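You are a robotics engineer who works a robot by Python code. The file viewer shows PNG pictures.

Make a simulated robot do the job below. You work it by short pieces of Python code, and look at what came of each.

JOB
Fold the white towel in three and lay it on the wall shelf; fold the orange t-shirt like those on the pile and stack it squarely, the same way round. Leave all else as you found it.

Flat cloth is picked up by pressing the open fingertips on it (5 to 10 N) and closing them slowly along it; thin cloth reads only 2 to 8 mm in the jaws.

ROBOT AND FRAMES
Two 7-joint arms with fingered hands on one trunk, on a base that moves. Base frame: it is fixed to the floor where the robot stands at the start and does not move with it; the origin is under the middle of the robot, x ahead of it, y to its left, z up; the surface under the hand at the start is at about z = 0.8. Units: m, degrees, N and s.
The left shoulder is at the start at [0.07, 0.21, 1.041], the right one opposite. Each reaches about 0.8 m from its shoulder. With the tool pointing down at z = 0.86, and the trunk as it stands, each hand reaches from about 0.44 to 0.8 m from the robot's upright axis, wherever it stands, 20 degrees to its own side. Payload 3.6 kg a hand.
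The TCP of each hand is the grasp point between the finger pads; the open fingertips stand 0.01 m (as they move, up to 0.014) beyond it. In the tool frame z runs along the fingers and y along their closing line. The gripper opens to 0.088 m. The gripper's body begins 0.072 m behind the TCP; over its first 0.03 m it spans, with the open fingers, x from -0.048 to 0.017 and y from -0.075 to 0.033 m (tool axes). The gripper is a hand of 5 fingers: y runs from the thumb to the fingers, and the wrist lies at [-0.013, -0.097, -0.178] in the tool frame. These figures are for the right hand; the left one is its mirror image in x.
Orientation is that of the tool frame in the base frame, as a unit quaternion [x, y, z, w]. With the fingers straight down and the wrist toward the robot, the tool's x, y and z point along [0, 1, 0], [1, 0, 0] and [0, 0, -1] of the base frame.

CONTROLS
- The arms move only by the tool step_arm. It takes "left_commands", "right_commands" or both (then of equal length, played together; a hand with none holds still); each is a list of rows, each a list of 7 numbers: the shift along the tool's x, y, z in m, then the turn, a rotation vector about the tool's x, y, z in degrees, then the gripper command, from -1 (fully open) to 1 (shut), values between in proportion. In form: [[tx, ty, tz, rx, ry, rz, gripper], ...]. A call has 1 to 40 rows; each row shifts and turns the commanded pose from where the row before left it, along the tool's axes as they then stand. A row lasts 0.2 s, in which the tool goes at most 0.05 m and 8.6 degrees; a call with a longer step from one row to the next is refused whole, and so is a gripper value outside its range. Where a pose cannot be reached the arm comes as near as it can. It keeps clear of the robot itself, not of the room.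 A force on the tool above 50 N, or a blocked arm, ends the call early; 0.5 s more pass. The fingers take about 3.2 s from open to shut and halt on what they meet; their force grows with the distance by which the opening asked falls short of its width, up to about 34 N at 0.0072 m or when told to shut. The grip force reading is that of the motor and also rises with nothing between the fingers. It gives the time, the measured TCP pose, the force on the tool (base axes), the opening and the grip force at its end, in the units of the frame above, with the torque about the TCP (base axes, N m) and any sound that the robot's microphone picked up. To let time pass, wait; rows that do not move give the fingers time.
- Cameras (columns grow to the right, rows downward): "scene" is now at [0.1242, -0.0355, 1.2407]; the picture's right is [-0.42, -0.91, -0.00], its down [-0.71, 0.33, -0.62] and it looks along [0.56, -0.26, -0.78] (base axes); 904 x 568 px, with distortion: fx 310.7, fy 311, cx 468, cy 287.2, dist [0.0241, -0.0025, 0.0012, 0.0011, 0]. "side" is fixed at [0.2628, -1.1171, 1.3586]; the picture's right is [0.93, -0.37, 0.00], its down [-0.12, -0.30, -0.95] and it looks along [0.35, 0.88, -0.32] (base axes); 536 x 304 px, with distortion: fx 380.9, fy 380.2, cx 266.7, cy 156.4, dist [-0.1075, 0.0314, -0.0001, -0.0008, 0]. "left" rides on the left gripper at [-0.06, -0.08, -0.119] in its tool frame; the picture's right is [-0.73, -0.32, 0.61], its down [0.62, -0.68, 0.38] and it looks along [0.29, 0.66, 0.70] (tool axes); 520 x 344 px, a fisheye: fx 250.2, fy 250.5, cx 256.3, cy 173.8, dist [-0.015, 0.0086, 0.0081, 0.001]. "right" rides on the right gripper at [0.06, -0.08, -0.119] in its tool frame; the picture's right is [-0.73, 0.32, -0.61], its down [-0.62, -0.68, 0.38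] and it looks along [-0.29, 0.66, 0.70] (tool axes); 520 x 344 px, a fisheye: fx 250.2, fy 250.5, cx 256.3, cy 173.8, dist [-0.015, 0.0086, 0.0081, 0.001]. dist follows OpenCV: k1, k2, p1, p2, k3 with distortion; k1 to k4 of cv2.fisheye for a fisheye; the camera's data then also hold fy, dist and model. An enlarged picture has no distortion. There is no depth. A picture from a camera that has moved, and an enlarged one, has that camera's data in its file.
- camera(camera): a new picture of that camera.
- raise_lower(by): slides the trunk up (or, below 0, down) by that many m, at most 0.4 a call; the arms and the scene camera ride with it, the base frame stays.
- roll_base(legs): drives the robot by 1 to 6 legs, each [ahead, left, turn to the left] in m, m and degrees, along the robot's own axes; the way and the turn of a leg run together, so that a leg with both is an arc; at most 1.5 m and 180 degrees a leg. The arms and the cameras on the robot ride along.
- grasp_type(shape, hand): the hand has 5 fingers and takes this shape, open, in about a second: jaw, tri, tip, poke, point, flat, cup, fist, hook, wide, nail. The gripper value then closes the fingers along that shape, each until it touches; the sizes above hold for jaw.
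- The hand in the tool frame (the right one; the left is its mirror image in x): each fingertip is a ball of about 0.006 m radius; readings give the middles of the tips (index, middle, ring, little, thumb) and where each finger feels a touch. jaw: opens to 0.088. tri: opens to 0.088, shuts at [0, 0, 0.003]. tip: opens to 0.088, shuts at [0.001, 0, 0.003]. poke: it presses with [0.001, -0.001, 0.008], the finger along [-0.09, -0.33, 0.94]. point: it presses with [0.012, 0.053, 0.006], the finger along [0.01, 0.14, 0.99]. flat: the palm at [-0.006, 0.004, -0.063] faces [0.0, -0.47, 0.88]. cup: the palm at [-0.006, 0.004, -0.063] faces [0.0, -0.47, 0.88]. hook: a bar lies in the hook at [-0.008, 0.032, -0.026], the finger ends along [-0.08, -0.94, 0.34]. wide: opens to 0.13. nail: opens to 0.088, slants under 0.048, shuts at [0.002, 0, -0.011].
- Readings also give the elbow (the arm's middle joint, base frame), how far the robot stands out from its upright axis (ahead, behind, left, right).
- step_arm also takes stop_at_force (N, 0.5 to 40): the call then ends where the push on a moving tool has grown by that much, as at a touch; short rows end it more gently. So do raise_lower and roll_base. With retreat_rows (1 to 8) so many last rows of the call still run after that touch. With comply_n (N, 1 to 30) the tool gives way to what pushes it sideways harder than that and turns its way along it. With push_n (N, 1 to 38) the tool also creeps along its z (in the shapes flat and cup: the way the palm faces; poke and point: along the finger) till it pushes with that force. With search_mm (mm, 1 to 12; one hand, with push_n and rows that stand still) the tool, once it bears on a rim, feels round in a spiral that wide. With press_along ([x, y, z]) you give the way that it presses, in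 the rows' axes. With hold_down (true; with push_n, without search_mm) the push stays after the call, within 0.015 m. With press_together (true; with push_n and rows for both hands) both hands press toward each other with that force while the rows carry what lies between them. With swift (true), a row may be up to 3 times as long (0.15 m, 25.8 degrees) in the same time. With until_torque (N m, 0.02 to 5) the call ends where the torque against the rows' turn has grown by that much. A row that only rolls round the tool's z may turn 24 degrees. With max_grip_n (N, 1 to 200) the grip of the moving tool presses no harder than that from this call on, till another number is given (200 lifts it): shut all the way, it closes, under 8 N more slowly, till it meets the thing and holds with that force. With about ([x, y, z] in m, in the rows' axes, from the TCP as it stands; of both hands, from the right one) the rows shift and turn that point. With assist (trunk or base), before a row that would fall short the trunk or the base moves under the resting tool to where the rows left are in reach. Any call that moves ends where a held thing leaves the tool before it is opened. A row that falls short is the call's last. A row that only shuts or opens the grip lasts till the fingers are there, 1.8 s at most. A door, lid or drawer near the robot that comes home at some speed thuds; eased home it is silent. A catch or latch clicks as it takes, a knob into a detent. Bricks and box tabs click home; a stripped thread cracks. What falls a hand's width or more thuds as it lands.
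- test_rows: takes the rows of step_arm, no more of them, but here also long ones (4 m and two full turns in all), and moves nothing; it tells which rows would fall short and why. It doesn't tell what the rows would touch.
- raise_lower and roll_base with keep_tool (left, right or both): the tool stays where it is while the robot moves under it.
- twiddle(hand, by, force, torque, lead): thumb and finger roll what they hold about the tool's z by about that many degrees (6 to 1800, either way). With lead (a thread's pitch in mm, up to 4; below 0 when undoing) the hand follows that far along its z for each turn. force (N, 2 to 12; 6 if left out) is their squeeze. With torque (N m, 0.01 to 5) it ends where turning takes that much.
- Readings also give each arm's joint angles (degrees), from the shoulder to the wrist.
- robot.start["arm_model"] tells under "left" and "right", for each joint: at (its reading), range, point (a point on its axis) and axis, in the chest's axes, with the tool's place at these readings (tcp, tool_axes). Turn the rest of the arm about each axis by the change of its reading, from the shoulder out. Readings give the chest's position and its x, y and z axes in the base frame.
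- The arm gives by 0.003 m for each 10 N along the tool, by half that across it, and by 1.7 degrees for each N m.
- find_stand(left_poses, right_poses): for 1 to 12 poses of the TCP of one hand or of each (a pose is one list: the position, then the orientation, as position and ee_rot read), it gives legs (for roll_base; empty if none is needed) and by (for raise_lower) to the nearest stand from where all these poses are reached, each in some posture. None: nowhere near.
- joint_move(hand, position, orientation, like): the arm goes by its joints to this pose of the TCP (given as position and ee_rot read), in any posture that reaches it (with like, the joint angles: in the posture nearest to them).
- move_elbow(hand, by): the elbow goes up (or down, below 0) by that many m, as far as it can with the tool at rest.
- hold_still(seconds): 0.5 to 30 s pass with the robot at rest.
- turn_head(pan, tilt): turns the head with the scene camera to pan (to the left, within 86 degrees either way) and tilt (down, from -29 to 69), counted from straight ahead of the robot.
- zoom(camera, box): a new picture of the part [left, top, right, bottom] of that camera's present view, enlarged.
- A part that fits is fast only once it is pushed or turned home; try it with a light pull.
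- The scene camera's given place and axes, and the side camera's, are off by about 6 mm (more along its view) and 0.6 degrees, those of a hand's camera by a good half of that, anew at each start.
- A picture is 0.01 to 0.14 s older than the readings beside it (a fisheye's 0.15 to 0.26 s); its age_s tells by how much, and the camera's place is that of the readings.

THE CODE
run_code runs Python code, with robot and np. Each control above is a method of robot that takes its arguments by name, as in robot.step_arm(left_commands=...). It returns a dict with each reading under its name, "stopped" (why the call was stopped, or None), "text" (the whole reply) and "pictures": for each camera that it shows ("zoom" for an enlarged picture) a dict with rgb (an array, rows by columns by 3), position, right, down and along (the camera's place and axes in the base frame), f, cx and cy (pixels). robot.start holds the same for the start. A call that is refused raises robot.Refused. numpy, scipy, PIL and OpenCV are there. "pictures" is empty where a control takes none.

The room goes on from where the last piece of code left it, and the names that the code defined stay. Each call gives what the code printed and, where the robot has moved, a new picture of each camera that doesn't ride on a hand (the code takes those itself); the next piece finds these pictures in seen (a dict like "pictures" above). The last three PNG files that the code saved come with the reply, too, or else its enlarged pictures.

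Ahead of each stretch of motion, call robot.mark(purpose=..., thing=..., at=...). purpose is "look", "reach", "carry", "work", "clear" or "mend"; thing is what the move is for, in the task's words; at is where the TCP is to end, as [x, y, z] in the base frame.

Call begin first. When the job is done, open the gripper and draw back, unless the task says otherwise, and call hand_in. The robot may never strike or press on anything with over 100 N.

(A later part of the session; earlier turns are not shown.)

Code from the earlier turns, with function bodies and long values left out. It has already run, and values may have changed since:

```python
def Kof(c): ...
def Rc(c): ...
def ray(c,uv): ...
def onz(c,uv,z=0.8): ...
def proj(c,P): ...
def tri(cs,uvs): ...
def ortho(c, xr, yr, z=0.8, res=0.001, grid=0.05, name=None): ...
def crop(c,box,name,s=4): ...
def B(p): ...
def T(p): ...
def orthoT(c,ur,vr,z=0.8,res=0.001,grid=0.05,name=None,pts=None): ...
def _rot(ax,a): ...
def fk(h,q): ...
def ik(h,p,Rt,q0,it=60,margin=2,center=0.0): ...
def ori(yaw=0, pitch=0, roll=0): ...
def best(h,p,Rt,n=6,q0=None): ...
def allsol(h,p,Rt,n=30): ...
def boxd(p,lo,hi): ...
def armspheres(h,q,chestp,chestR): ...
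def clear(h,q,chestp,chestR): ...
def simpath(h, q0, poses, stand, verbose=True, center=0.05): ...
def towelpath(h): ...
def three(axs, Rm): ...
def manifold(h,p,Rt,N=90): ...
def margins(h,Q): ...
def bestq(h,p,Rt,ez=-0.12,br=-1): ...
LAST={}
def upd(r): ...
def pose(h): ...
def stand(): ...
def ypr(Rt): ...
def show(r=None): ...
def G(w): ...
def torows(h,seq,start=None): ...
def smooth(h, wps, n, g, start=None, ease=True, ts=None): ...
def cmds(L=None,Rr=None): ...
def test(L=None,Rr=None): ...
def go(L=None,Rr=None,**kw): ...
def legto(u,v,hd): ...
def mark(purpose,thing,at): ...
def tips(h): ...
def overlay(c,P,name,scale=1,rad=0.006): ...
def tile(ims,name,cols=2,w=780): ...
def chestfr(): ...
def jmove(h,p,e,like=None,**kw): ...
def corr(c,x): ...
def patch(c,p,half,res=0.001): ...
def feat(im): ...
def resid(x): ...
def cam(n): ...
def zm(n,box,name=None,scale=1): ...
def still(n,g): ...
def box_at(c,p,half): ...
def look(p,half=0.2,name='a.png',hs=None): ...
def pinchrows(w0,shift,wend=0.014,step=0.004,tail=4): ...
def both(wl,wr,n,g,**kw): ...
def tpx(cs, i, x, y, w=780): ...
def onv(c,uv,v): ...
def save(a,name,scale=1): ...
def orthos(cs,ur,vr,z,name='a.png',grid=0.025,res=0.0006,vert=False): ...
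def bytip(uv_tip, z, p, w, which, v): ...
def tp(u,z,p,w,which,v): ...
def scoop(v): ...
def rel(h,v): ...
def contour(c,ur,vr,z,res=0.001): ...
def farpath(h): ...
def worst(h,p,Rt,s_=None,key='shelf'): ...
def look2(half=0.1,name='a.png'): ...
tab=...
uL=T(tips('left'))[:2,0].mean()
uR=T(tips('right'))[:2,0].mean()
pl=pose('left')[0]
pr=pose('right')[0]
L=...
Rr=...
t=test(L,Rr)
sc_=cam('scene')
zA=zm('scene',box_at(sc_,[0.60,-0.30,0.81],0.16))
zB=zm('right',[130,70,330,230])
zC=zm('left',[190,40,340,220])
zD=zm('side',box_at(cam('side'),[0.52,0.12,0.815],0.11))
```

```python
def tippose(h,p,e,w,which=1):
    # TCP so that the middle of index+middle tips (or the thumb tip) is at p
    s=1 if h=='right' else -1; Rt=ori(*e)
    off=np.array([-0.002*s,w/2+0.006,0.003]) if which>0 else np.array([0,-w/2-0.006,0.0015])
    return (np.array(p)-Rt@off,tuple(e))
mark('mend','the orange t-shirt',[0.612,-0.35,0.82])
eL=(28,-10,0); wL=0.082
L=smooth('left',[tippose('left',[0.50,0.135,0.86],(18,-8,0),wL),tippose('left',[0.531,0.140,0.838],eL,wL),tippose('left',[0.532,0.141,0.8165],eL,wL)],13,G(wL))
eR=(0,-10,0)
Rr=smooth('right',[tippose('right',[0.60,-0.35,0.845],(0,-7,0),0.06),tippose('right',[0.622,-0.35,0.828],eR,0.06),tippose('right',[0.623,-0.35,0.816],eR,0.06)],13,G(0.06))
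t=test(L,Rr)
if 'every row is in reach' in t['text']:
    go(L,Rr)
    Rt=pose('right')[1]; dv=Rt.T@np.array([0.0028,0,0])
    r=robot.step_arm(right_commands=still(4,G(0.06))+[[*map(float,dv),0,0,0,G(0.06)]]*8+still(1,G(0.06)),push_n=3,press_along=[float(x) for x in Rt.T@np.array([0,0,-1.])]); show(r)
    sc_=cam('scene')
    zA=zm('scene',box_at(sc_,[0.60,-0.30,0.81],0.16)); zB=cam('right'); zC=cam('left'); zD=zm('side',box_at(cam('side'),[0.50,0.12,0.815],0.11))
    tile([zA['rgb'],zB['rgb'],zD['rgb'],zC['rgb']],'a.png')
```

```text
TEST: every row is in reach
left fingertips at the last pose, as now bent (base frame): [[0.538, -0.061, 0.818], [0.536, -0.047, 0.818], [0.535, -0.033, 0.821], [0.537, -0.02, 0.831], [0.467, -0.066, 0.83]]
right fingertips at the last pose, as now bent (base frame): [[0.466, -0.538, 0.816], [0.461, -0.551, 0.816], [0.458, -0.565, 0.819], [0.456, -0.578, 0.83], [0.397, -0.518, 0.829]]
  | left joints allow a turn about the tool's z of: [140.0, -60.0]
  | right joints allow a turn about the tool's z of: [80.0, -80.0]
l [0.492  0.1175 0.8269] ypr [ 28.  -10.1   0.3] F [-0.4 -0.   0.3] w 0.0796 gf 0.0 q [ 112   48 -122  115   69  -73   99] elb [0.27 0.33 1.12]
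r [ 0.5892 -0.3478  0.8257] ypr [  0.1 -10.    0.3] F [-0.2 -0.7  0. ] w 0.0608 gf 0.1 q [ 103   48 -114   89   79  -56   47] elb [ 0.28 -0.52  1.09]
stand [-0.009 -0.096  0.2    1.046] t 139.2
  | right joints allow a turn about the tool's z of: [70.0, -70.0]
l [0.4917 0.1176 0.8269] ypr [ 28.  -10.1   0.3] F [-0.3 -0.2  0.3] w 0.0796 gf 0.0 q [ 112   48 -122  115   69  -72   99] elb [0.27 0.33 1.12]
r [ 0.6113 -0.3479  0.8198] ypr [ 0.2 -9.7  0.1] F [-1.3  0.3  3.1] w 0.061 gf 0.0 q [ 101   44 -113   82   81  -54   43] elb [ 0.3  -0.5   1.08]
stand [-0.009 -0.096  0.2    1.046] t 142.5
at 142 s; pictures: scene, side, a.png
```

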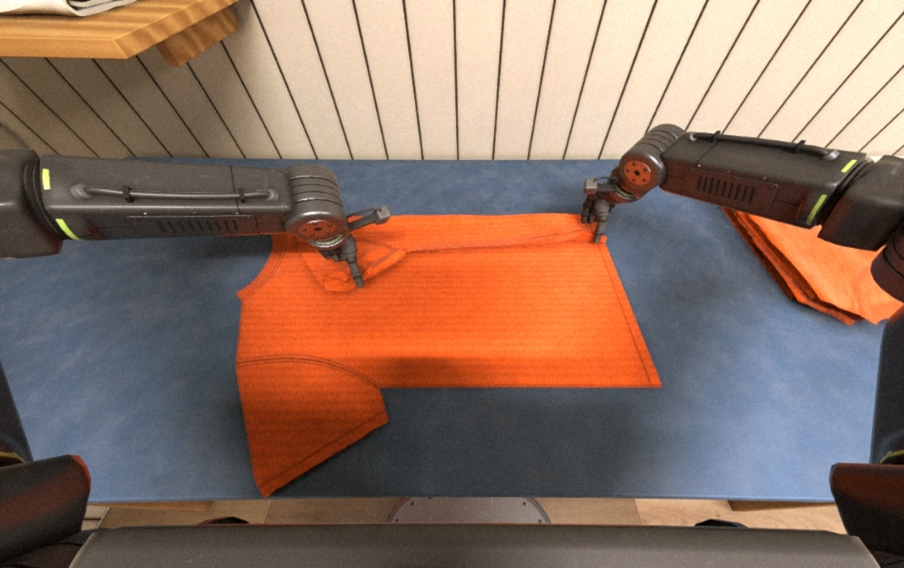

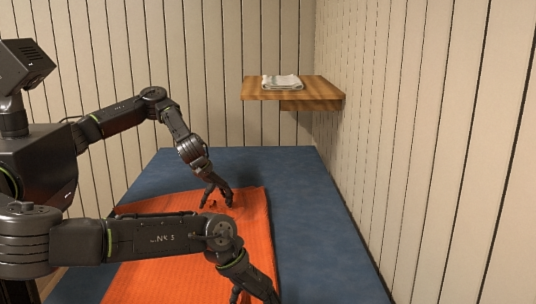

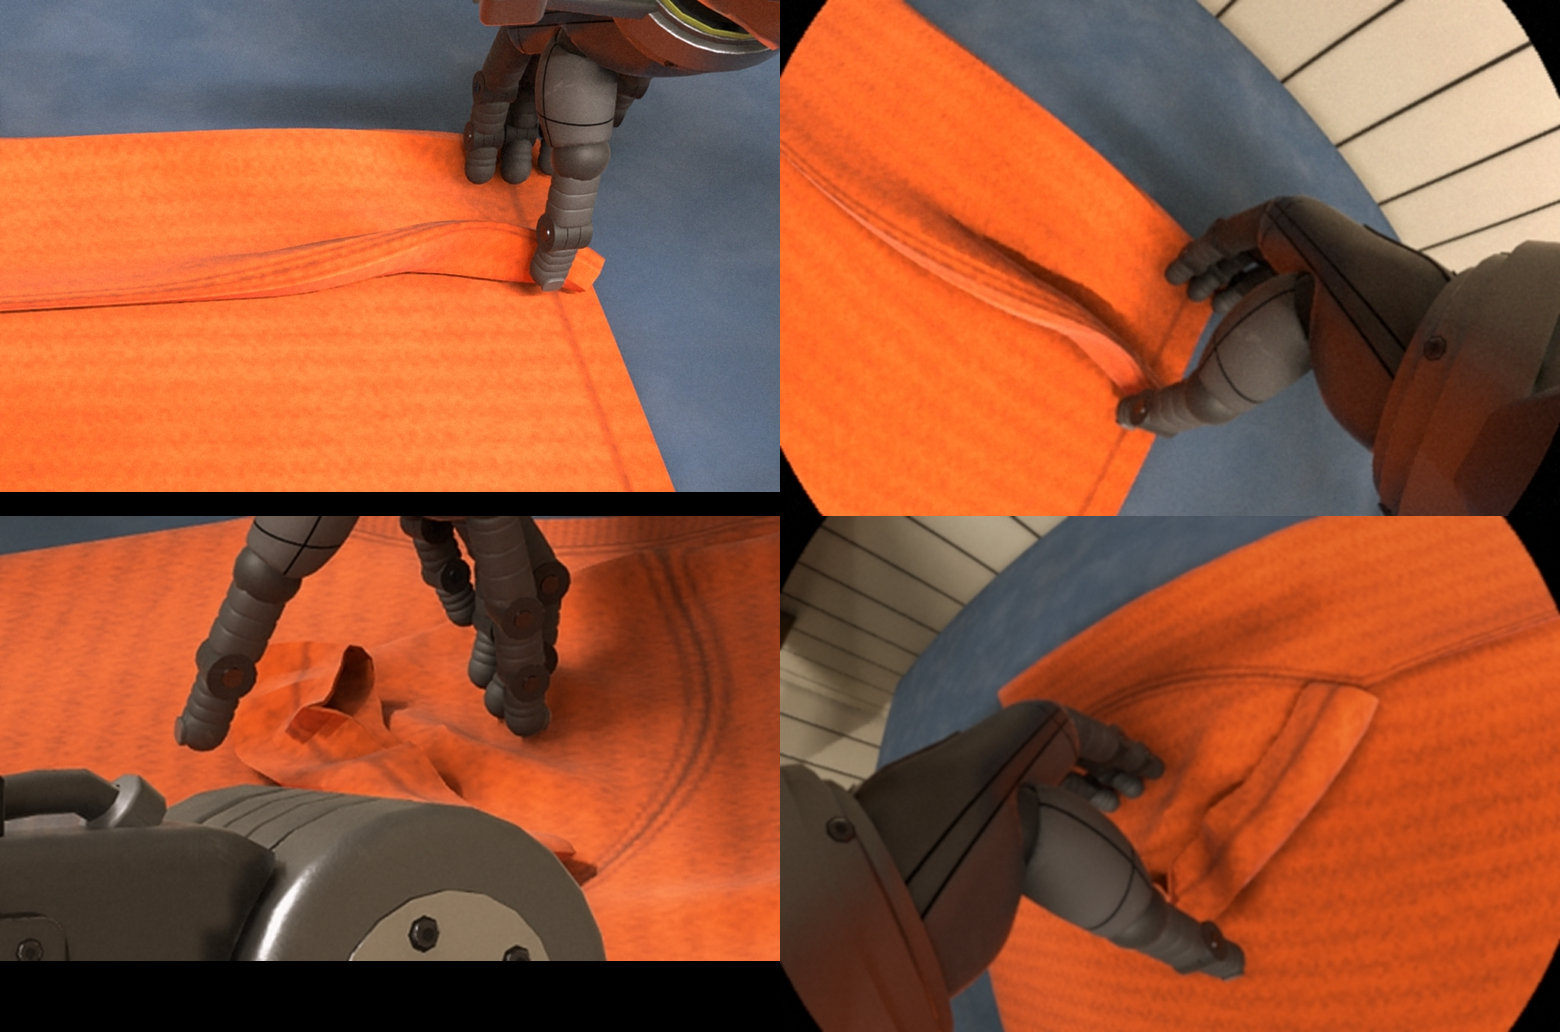

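```python
d=np.array([-0.89,-0.455,0]); p0=np.array([0.532,0.141,0])
wl=[tippose('left',p0+d*s+[0,0,z],(y,-10,0),wL) for s,z,y in ((0.012,0.8148,28),(0.052,0.8148,26),(0.075,0.822,24),(0.095,0.831,20),(0.112,0.852,14))]
L=smooth('left',wl,24,G(wL),ease=False,ts=[0.1,0.45,0.66,0.84,1])
wr=[tippose('right',p,(0,-12,0),0.06) for p in ([0.645,-0.35,0.820],[0.636,-0.325,0.8205],[0.60,-0.322,0.8185],[0.565,-0.322,0.821],[0.53,-0.33,0.85])]
Rr=smooth('right',wr,24,G(0.06),ease=False,ts=[0.12,0.3,0.55,0.78,1])
mark('mend','the orange t-shirt',L[-1][0])
t=test(L,Rr)
if 'every row is in reach' in t['text']:
    go(L,Rr)
    sc_=cam('scene')
    zA=zm('scene',box_at(sc_,[0.60,-0.30,0.81],0.16)); zB=cam('right'); zC=cam('left'); zD=zm('side',box_at(cam('side'),[0.50,0.12,0.815],0.13))
    tile([zA['rgb'],zB['rgb'],zD['rgb'],zC['rgb']],'a.png')
```

```text
TEST: every row is in reach
left fingertips at the last pose, as now bent (base frame): [[0.436, -0.073, 0.852], [0.438, -0.059, 0.852], [0.44, -0.044, 0.854], [0.44, -0.033, 0.87], [0.345, -0.058, 0.87]]
right fingertips at the last pose, as now bent (base frame): [[0.385, -0.487, 0.848], [0.38, -0.499, 0.849], [0.376, -0.513, 0.852], [0.376, -0.527, 0.863], [0.317, -0.466, 0.865]]
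  | left joints allow a turn about the tool's z of: [160.0, -90.0]
  | right joints allow a turn about the tool's z of: [70.0, -100.0]
l [0.3888 0.0762 0.8639] ypr [ 14.  -10.   -0.1] F [ 0.4 -0.2 -0.6] w 0.0798 gf 0.0 q [ 123   52 -123  138   71  -75  102] elb [0.24 0.34 1.14]
r [ 0.4959 -0.3272  0.8594] ypr [  0.1 -12.3   0. ] F [ 1.2 -0.2 -0.6] w 0.0618 gf 0.1 q [ 111   58 -114  113   76  -66   59] elb [ 0.24 -0.55  1.1 ]
stand [-0.009 -0.096  0.2    1.046] t 147.9
at 148 s; pictures: scene, side, a.png
```

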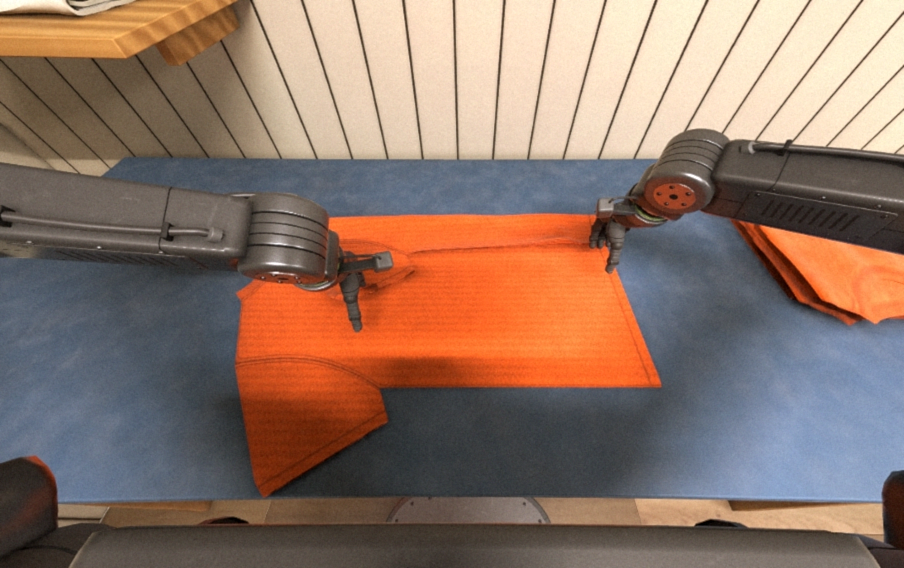

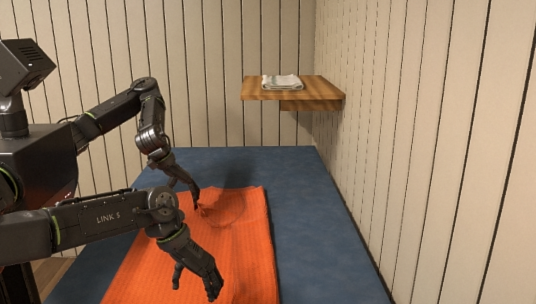

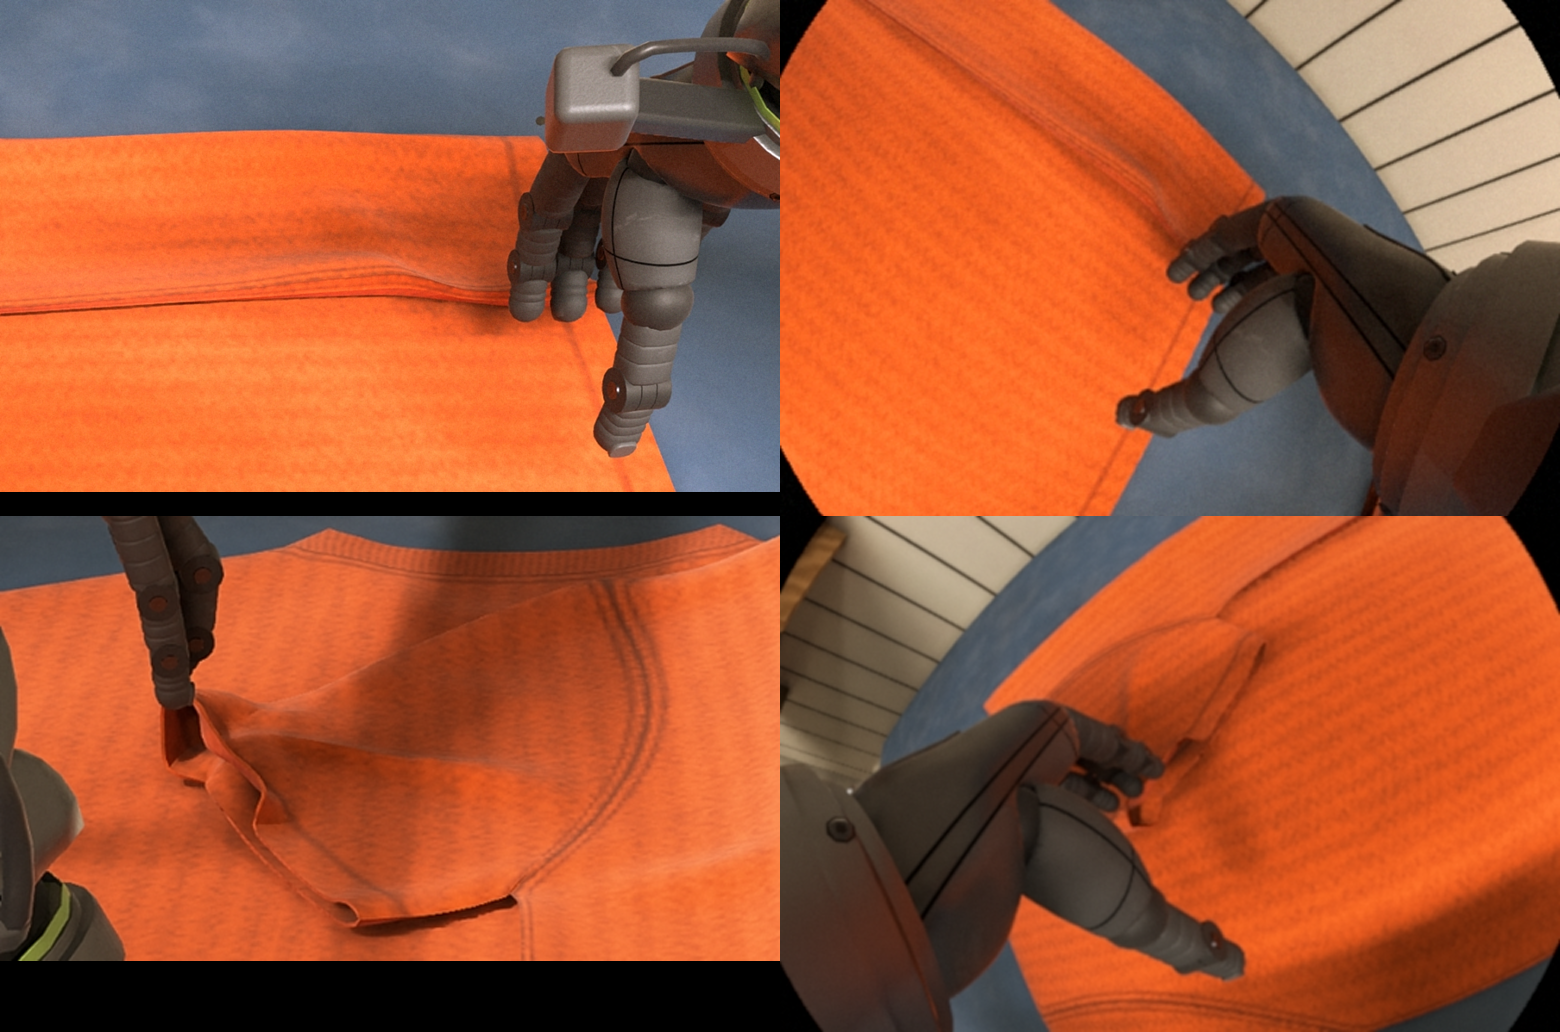

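```python
mark('reach','the orange t-shirt',[0.195,0.145,0.811])
show(robot.roll_base(legs=[[-0.222,0,0]]))
c6=cam('scene')
zz=zm('scene',[250,130,650,390])
orthos([zz],(0.12,0.72),(-0.42,0.36),0.803,'a.png',grid=0.05,res=0.0006)
print(contour(zz,(0.1,0.92),(-0.45,0.40),0.803).round(3).tolist())
z=zm('side',[100,170,290,290],'b.png',2)
```

```text
l [0.1637 0.0746 0.8644] ypr [13.9 -9.9 -0.1] F [-0.  -0.2  0. ] w 0.0798 gf 0.0 q [ 123   52 -123  139   71  -75  102] elb [0.02 0.34 1.14]
r [ 0.2692 -0.3295  0.8602] ypr [ -0.2 -12.2   0.1] F [-0.1  0.1  0.2] w 0.0618 gf 0.0 q [ 111   58 -114  113   76  -66   59] elb [ 0.01 -0.55  1.1 ]
stand [-0.235 -0.096 -0.2    1.046] t 150.0
[[0.675, -0.373], [0.674, -0.344], [0.681, -0.272], [0.671, -0.16], [0.679, -0.075], [0.677, 0.035], [0.661, 0.277], [0.655, 0.302], [0.632, 0.3], [0.622, 0.303], [0.6, 0.321], [0.59, 0.313], [0.558, 0.302], [0.51, 0.299], [0.483, 0.252], [0.463, 0.231], [0.45, 0.223], [0.411, 0.214], [0.393, 0.204], [0.39, 0.205], [0.396, 0.211], [0.391, 0.211], [0.366, 0.199], [0.366, 0.203], [0.36, 0.203], [0.341, 0.194], [0.388, 0.204], [0.395, 0.2], [0.386, 0.185], [0.371, 0.177], [0.316, 0.163], [0.346, 0.167], [0.32, 0.151], [0.324, 0.094], [0.334, 0.069], [0.33, 0.061], [0.297, 0.05], [0.284, 0.055], [0.276, 0.077], [0.284, 0.087], [0.28, 0.107], [0.249, 0.094], [0.241, 0.097], [0.241, 0.104], [0.223, 0.104], [0.203, 0.099], [0.184, 0.088], [0.231, 0.016], [0.273, 0.034], [0.278, 0.03], [0.284, -0.359], [0.327, -0.379], [0.362, -0.378], [0.342, -0.368], [0.34, -0.363], [0.343, -0.359], [0.359, -0.362], [0.342, -0.352], [0.344, -0.344], [0.376, -0.35], [0.408, -0.362], [0.432, -0.378], [0.579, -0.374], [0.669, -0.376]]
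at 150 s; pictures: scene, side, a.png, b.png
```

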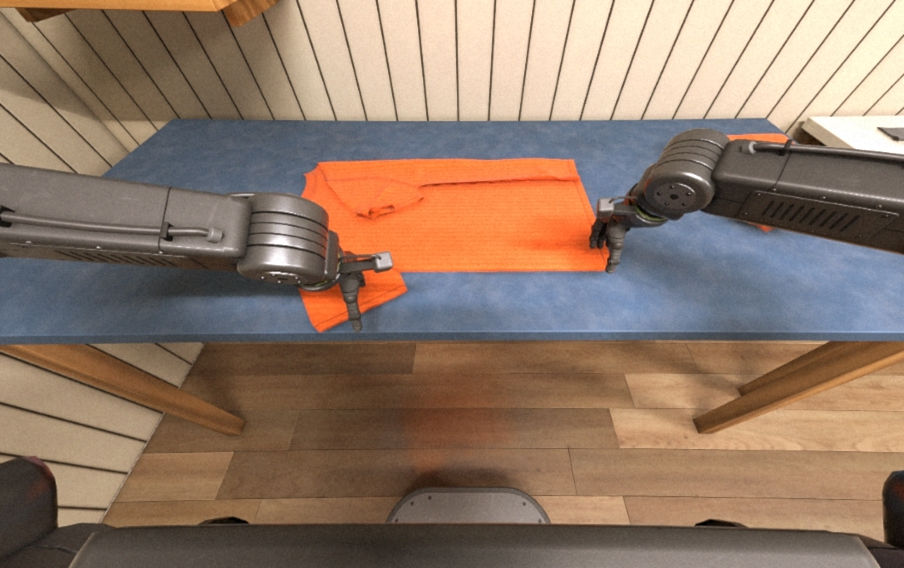

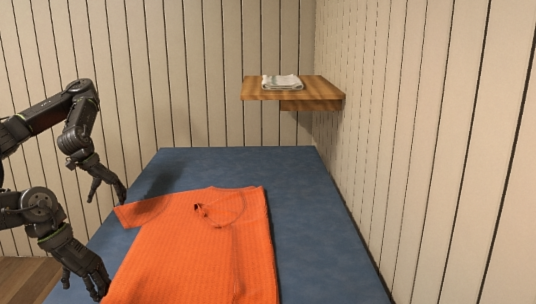

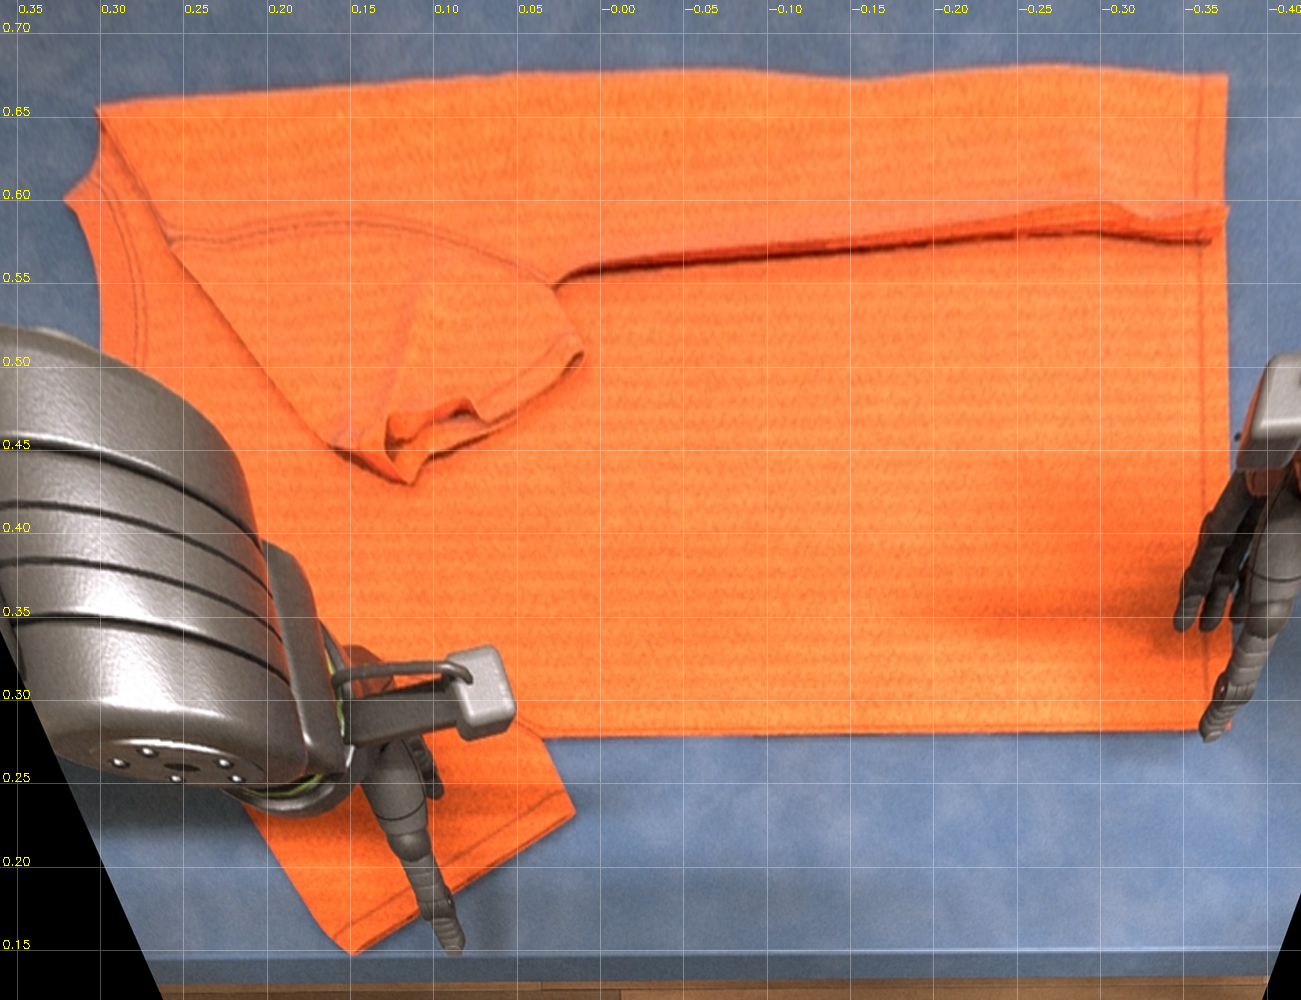

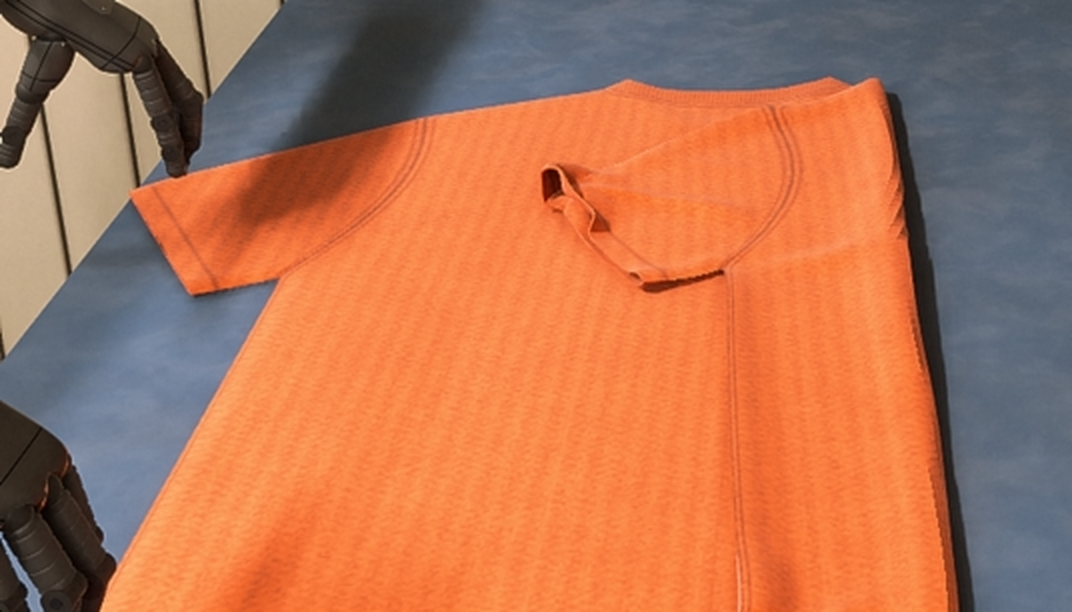

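```python
mark('reach','the orange t-shirt',[0.187,0.145,0.811])
L=smooth('left',[([0.184,0.135,0.838],(3,0,0)),([0.187,0.145,0.818],(0,2.5,0))],11,G(0.034))
Rr=smooth('right',[([0.308,-0.349,0.838],(0,0,0)),([0.3135,-0.353,0.818],(0,2.5,0))],11,G(0.034))
t=test(L,Rr)
if 'every row is in reach' in t['text']:
    go(L,Rr)
    cl,cr=cam('left'),cam('right')
    orthoT(cl,(0.12,0.28),(0.02,0.22),z=0.802,res=0.0003,grid=0.02,name='/tmp/t.png',pts=T(tips('left'))); a=LAST['_im']
    orthoT(cr,(0.25,0.41),(-0.42,-0.22),z=0.802,res=0.0003,grid=0.02,name='/tmp/t.png',pts=T(tips('right'))); b=LAST['_im']
    tile([a,b],'a.png')
```

```text
TEST: every row is in reach
left fingertips at the last pose, as now bent (base frame): [[0.268, 0.05, 0.817], [0.273, 0.063, 0.817], [0.278, 0.077, 0.819], [0.278, 0.089, 0.833], [0.182, 0.087, 0.814]]
right fingertips at the last pose, as now bent (base frame): [[0.208, -0.448, 0.815], [0.203, -0.461, 0.816], [0.199, -0.474, 0.819], [0.195, -0.487, 0.83], [0.138, -0.427, 0.813]]
  | left joints allow a turn about the tool's z of: [170.0, -100.0]
  | right joints allow a turn about the tool's z of: [100.0, -110.0]
l [0.1871 0.1453 0.8176] ypr [ 0.3  2.4 -0.1] F [ 0.  -0.3 -0.3] w 0.0344 gf 0.1 q [ 112   74 -126  140   41  -64   81] elb [-0.06  0.4   1.07]
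r [ 0.3143 -0.353   0.8179] ypr [-0.1  2.3  0.1] F [ 0.3 -0.2 -0.1] w 0.0338 gf 0.1 q [ 102   61 -115  112   53  -53   67] elb [ 0.   -0.56  1.07]
stand [-0.235 -0.096 -0.2    1.045] t 152.7
at 153 s; pictures: scene, side, a.png
```

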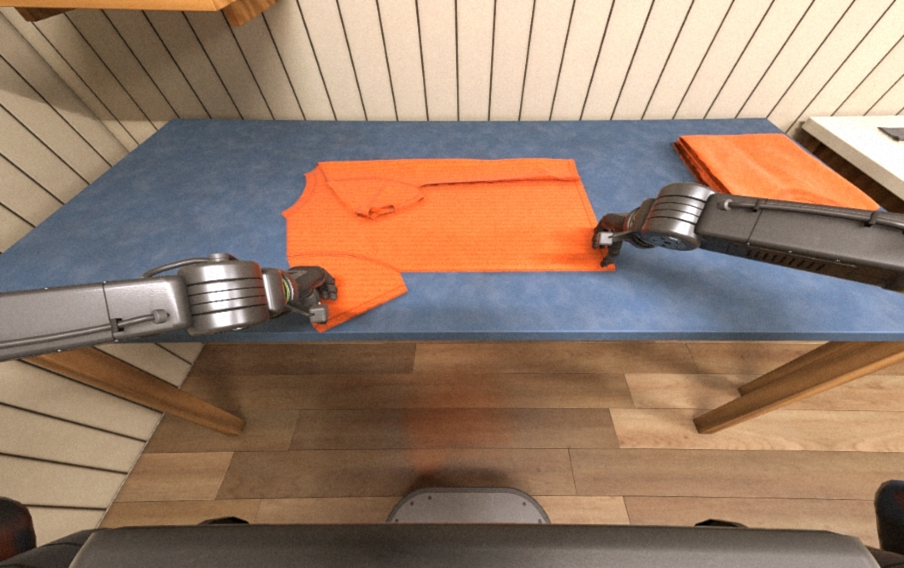

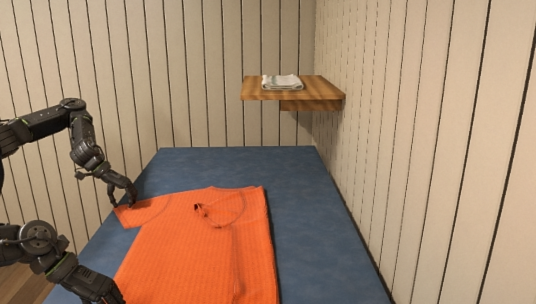

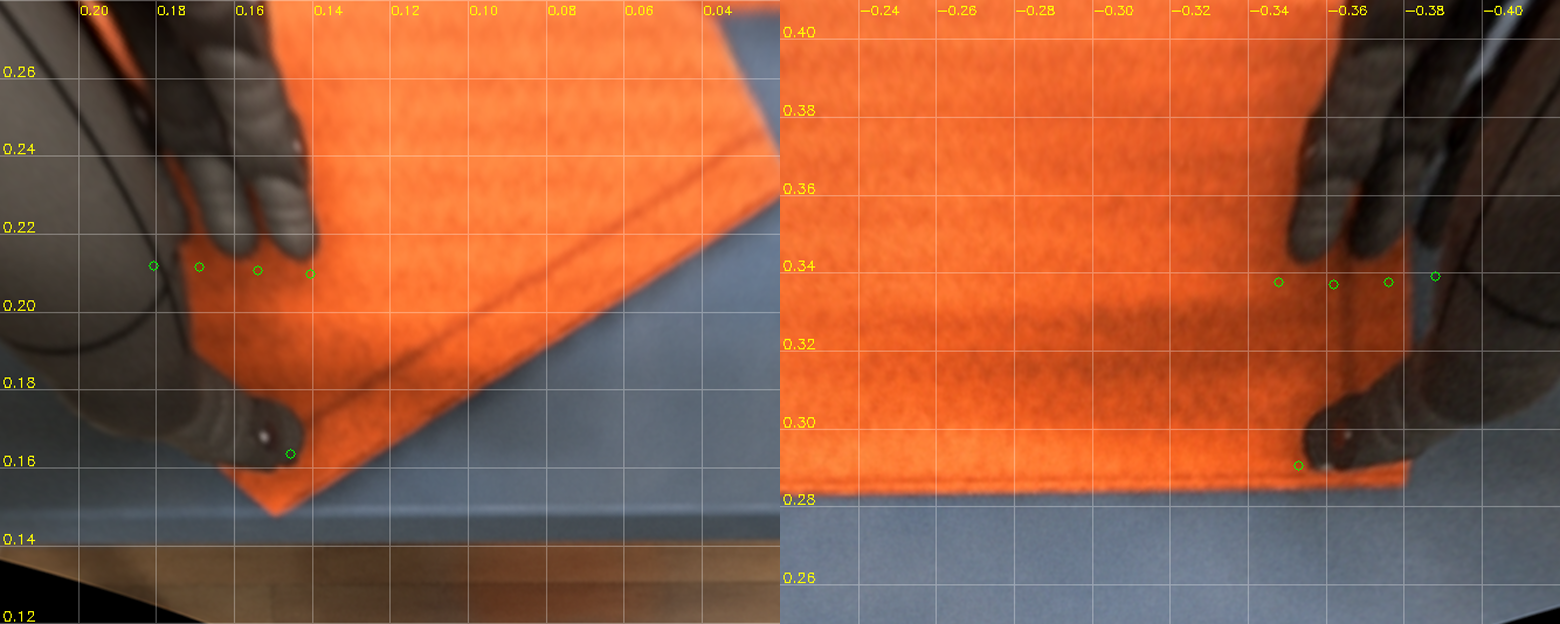

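```python
mark('work','the orange t-shirt',[0.198,0.145,0.811])
rl=still(5,G(0.034))+pinchrows(0.034,0.011)
rr=[[0,0.0015,0,0,0,0,G(0.034)]]+still(4,G(0.034))+pinchrows(0.034,0.011)
r=robot.step_arm(left_commands=rl,right_commands=rr,push_n=7); show(r)
print(LAST['left_fingertips'],LAST['right_fingertips'])
z1=zm('left',[200,130,400,280]); z2=zm('right',[120,130,320,280]); z3=zm('side',box_at(cam('side'),[0.22,0.12,0.81],0.13))
zz=zm('scene',[250,130,650,390])
tile([z1['rgb'],z2['rgb'],z3['rgb'],zz['rgb']],'a.png')
print(contour(zz,(0.1,0.92),(-0.45,0.40),0.803).round(3).tolist())
```

```text
| left_mean force: [-1.0, -0.23, 8.32]
  | right_mean force: [-1.02, -0.64, 8.1]
  | left joints allow a turn about the tool's z of: [170.0, -100.0]
  | right joints allow a turn about the tool's z of: [100.0, -30.0]
l [0.1988 0.1458 0.8109] ypr [ 0.3  2.8 -0.2] F [ 0.3  2.  10.4] w 0.0036 gf 21.6 q [ 110   72 -126  138   40  -62   81] elb [-0.05  0.4   1.07]
r [ 0.3266 -0.3512  0.811 ] ypr [-0.   2.6  0.1] F [0.  0.5 5.7] w 0.0048 gf 22.2 q [ 101   59 -115  108   53  -51   67] elb [ 0.01 -0.55  1.07]
stand [-0.237 -0.096 -0.2    1.046] t 156.4
[[-0.007, 0.0078, 0.0029], [0.0092, 0.0052, 0.0017], [0.0242, 0.0035, 0.0], [0.0358, 0.0041, -0.0106], [-0.0018, 0.0, -0.0012]] [[0.0073, 0.0075, 0.0031], [-0.0098, 0.0086, 0.0029], [-0.0227, 0.0039, 0.0011], [-0.036, 0.0046, -0.0101], [-0.0012, -0.0006, -0.0013]]
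[[0.668, -0.378], [0.677, -0.275], [0.671, -0.177], [0.677, -0.082], [0.676, 0.051], [0.655, 0.302], [0.631, 0.3], [0.621, 0.303], [0.602, 0.32], [0.559, 0.302], [0.5, 0.3], [0.478, 0.305], [0.452, 0.321], [0.446, 0.321], [0.421, 0.301], [0.318, 0.263], [0.288, 0.244], [0.298, 0.232], [0.299, 0.191], [0.294, 0.18], [0.281, 0.173], [0.284, 0.172], [0.254, 0.147], [0.228, 0.136], [0.211, 0.133], [0.21, 0.14], [0.197, 0.141], [0.2, 0.144], [0.189, 0.139], [0.178, 0.14], [0.178, 0.128], [0.173, 0.121], [0.184, 0.093], [0.23, 0.017], [0.276, 0.032], [0.28, -0.103], [0.288, -0.208], [0.303, -0.326], [0.307, -0.34], [0.315, -0.349], [0.306, -0.368], [0.33, -0.376], [0.323, -0.353], [0.339, -0.34], [0.393, -0.356], [0.431, -0.378]]
at 157 s; pictures: scene, side, a.png
```

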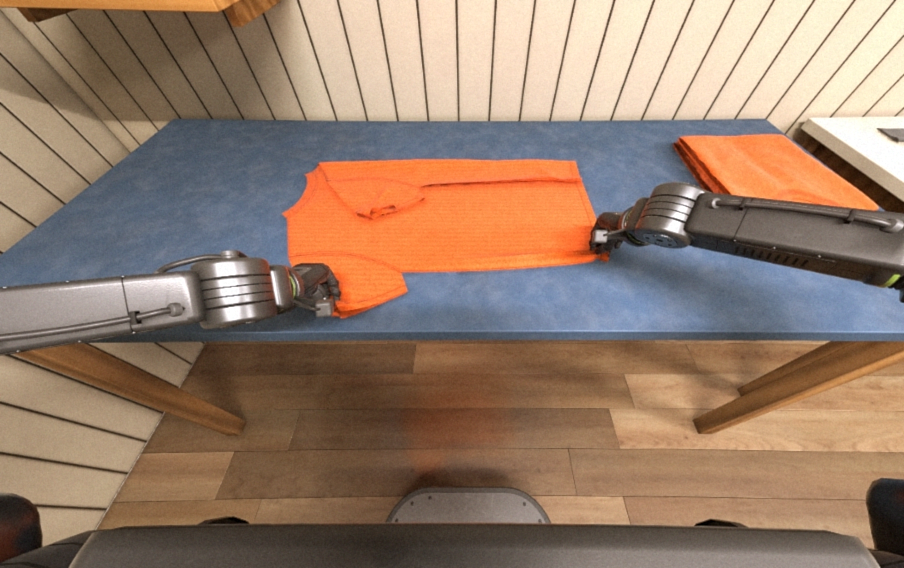

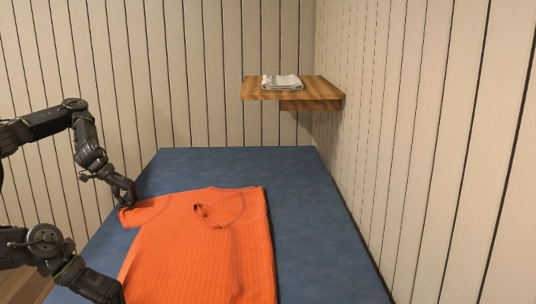

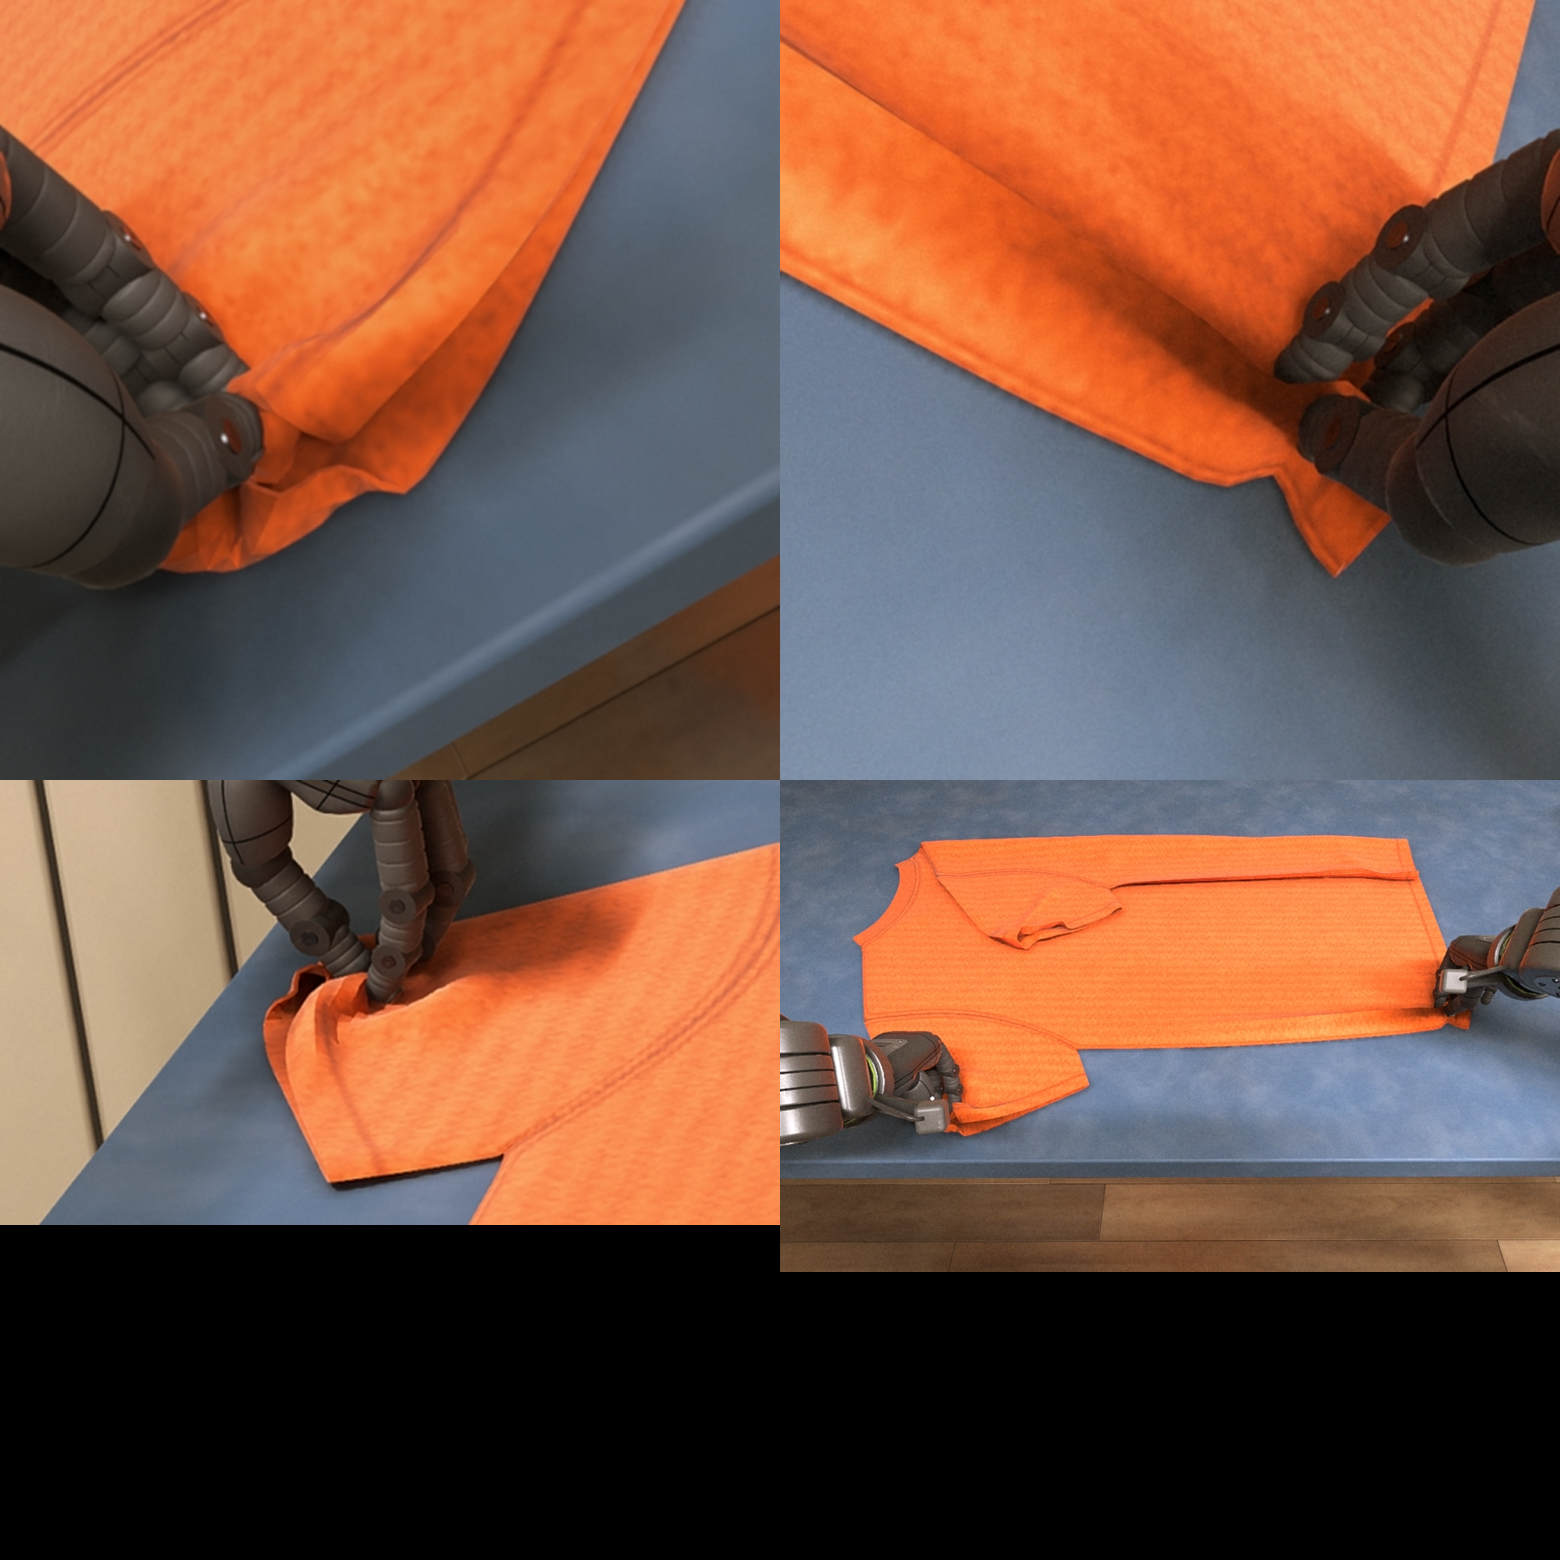

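```python
mark('work','the orange t-shirt',[0.548,0.146,0.83])
L=smooth('left',[([0.213,0.146,0.848],(0,-1,0)),([0.285,0.145,0.912],(0,-9,0)),([0.385,0.145,0.952],(0,-18,0))],18,1.0)
Rr=smooth('right',[([0.333,-0.351,0.826],(0,-2,0)),([0.355,-0.351,0.843],(0,-10,0)),([0.385,-0.351,0.853],(0,-18,0))],18,1.0)
print([round(float(np.linalg.norm(a[0]-b[0])),3) for a,b in zip(L,Rr)])
s2=list(stand()); s2[0]+=0.155
print(worst('left',L[-1][0],L[-1][1],s2),worst('right',Rr[-1][0],Rr[-1][1],s2),worst('left',[0.548,0.146,0.83],ori(0,-30),s2),worst('right',[0.437,-0.351,0.825],ori(0,-35),s2))
t=test(L,Rr)
if 'every row is in reach' in t['text']:
    r=go(L,Rr)
    if not r['stopped']:
        r=robot.roll_base(legs=[[0.155,0,0]],keep_tool='both'); show(r)
    cs=look([0.42,-0.05,0.85],0.45,hs=0.3)
```

```text
[0.513, 0.513, 0.512, 0.511, 0.511, 0.509, 0.508, 0.507, 0.506, 0.505, 0.505, 0.505, 0.505, 0.505, 0.505, 0.505, 0.506, 0.506]
(0.21, 12) (0.637, 17) (0.116, 14) (0.554, 15)
TEST: every row is in reach
left fingertips at the last pose, as now bent (base frame): [[0.414, -0.01, 0.941], [0.418, 0.007, 0.943], [0.422, 0.022, 0.946], [0.43, 0.031, 0.956], [0.41, -0.003, 0.948]]
right fingertips at the last pose, as now bent (base frame): [[0.247, -0.461, 0.843], [0.243, -0.477, 0.844], [0.234, -0.487, 0.848], [0.234, -0.501, 0.858], [0.238, -0.465, 0.851]]
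  | left joints allow a turn about the tool's z of: [50.0, -50.0]
  | right joints allow a turn about the tool's z of: [60.0, -60.0]
l [0.3852 0.143  0.9466] ypr [ -0.1 -18.3   0.3] F [-0.5 -0.3 -0.3] w 0.0 gf 22.2 q [ 114   36 -113   70  101  -73   31] elb [0.08 0.27 1.14]
r [ 0.3853 -0.3523  0.8497] ypr [  0.1 -18.   -0.1] F [-0.2  0.2  0.4] w 0.0028 gf 22.0 q [ 101   41 -109   73   91  -66   33] elb [ 0.08 -0.49  1.09]
stand [-0.233 -0.096 -0.2    1.045] t 160.9
l [0.3888 0.144  0.9474] ypr [ -0.1 -18.2   0.2] F [ 0.2 -0.3  0. ] w 0.0 gf 22.2 q [ 126   59 -114  114   94  -78   52] elb [0.14 0.36 1.14]
r [ 0.3892 -0.3513  0.8503] ypr [  0.1 -17.9  -0.1] F [0.5 0.4 0. ] w 0.0028 gf 22.5 q [ 111   64 -114  117   80  -70   55] elb [ 0.15 -0.57  1.09]
stand [-0.076 -0.096  0.     1.045] t 164.6
at 165 s; pictures: scene, side, a.png
```

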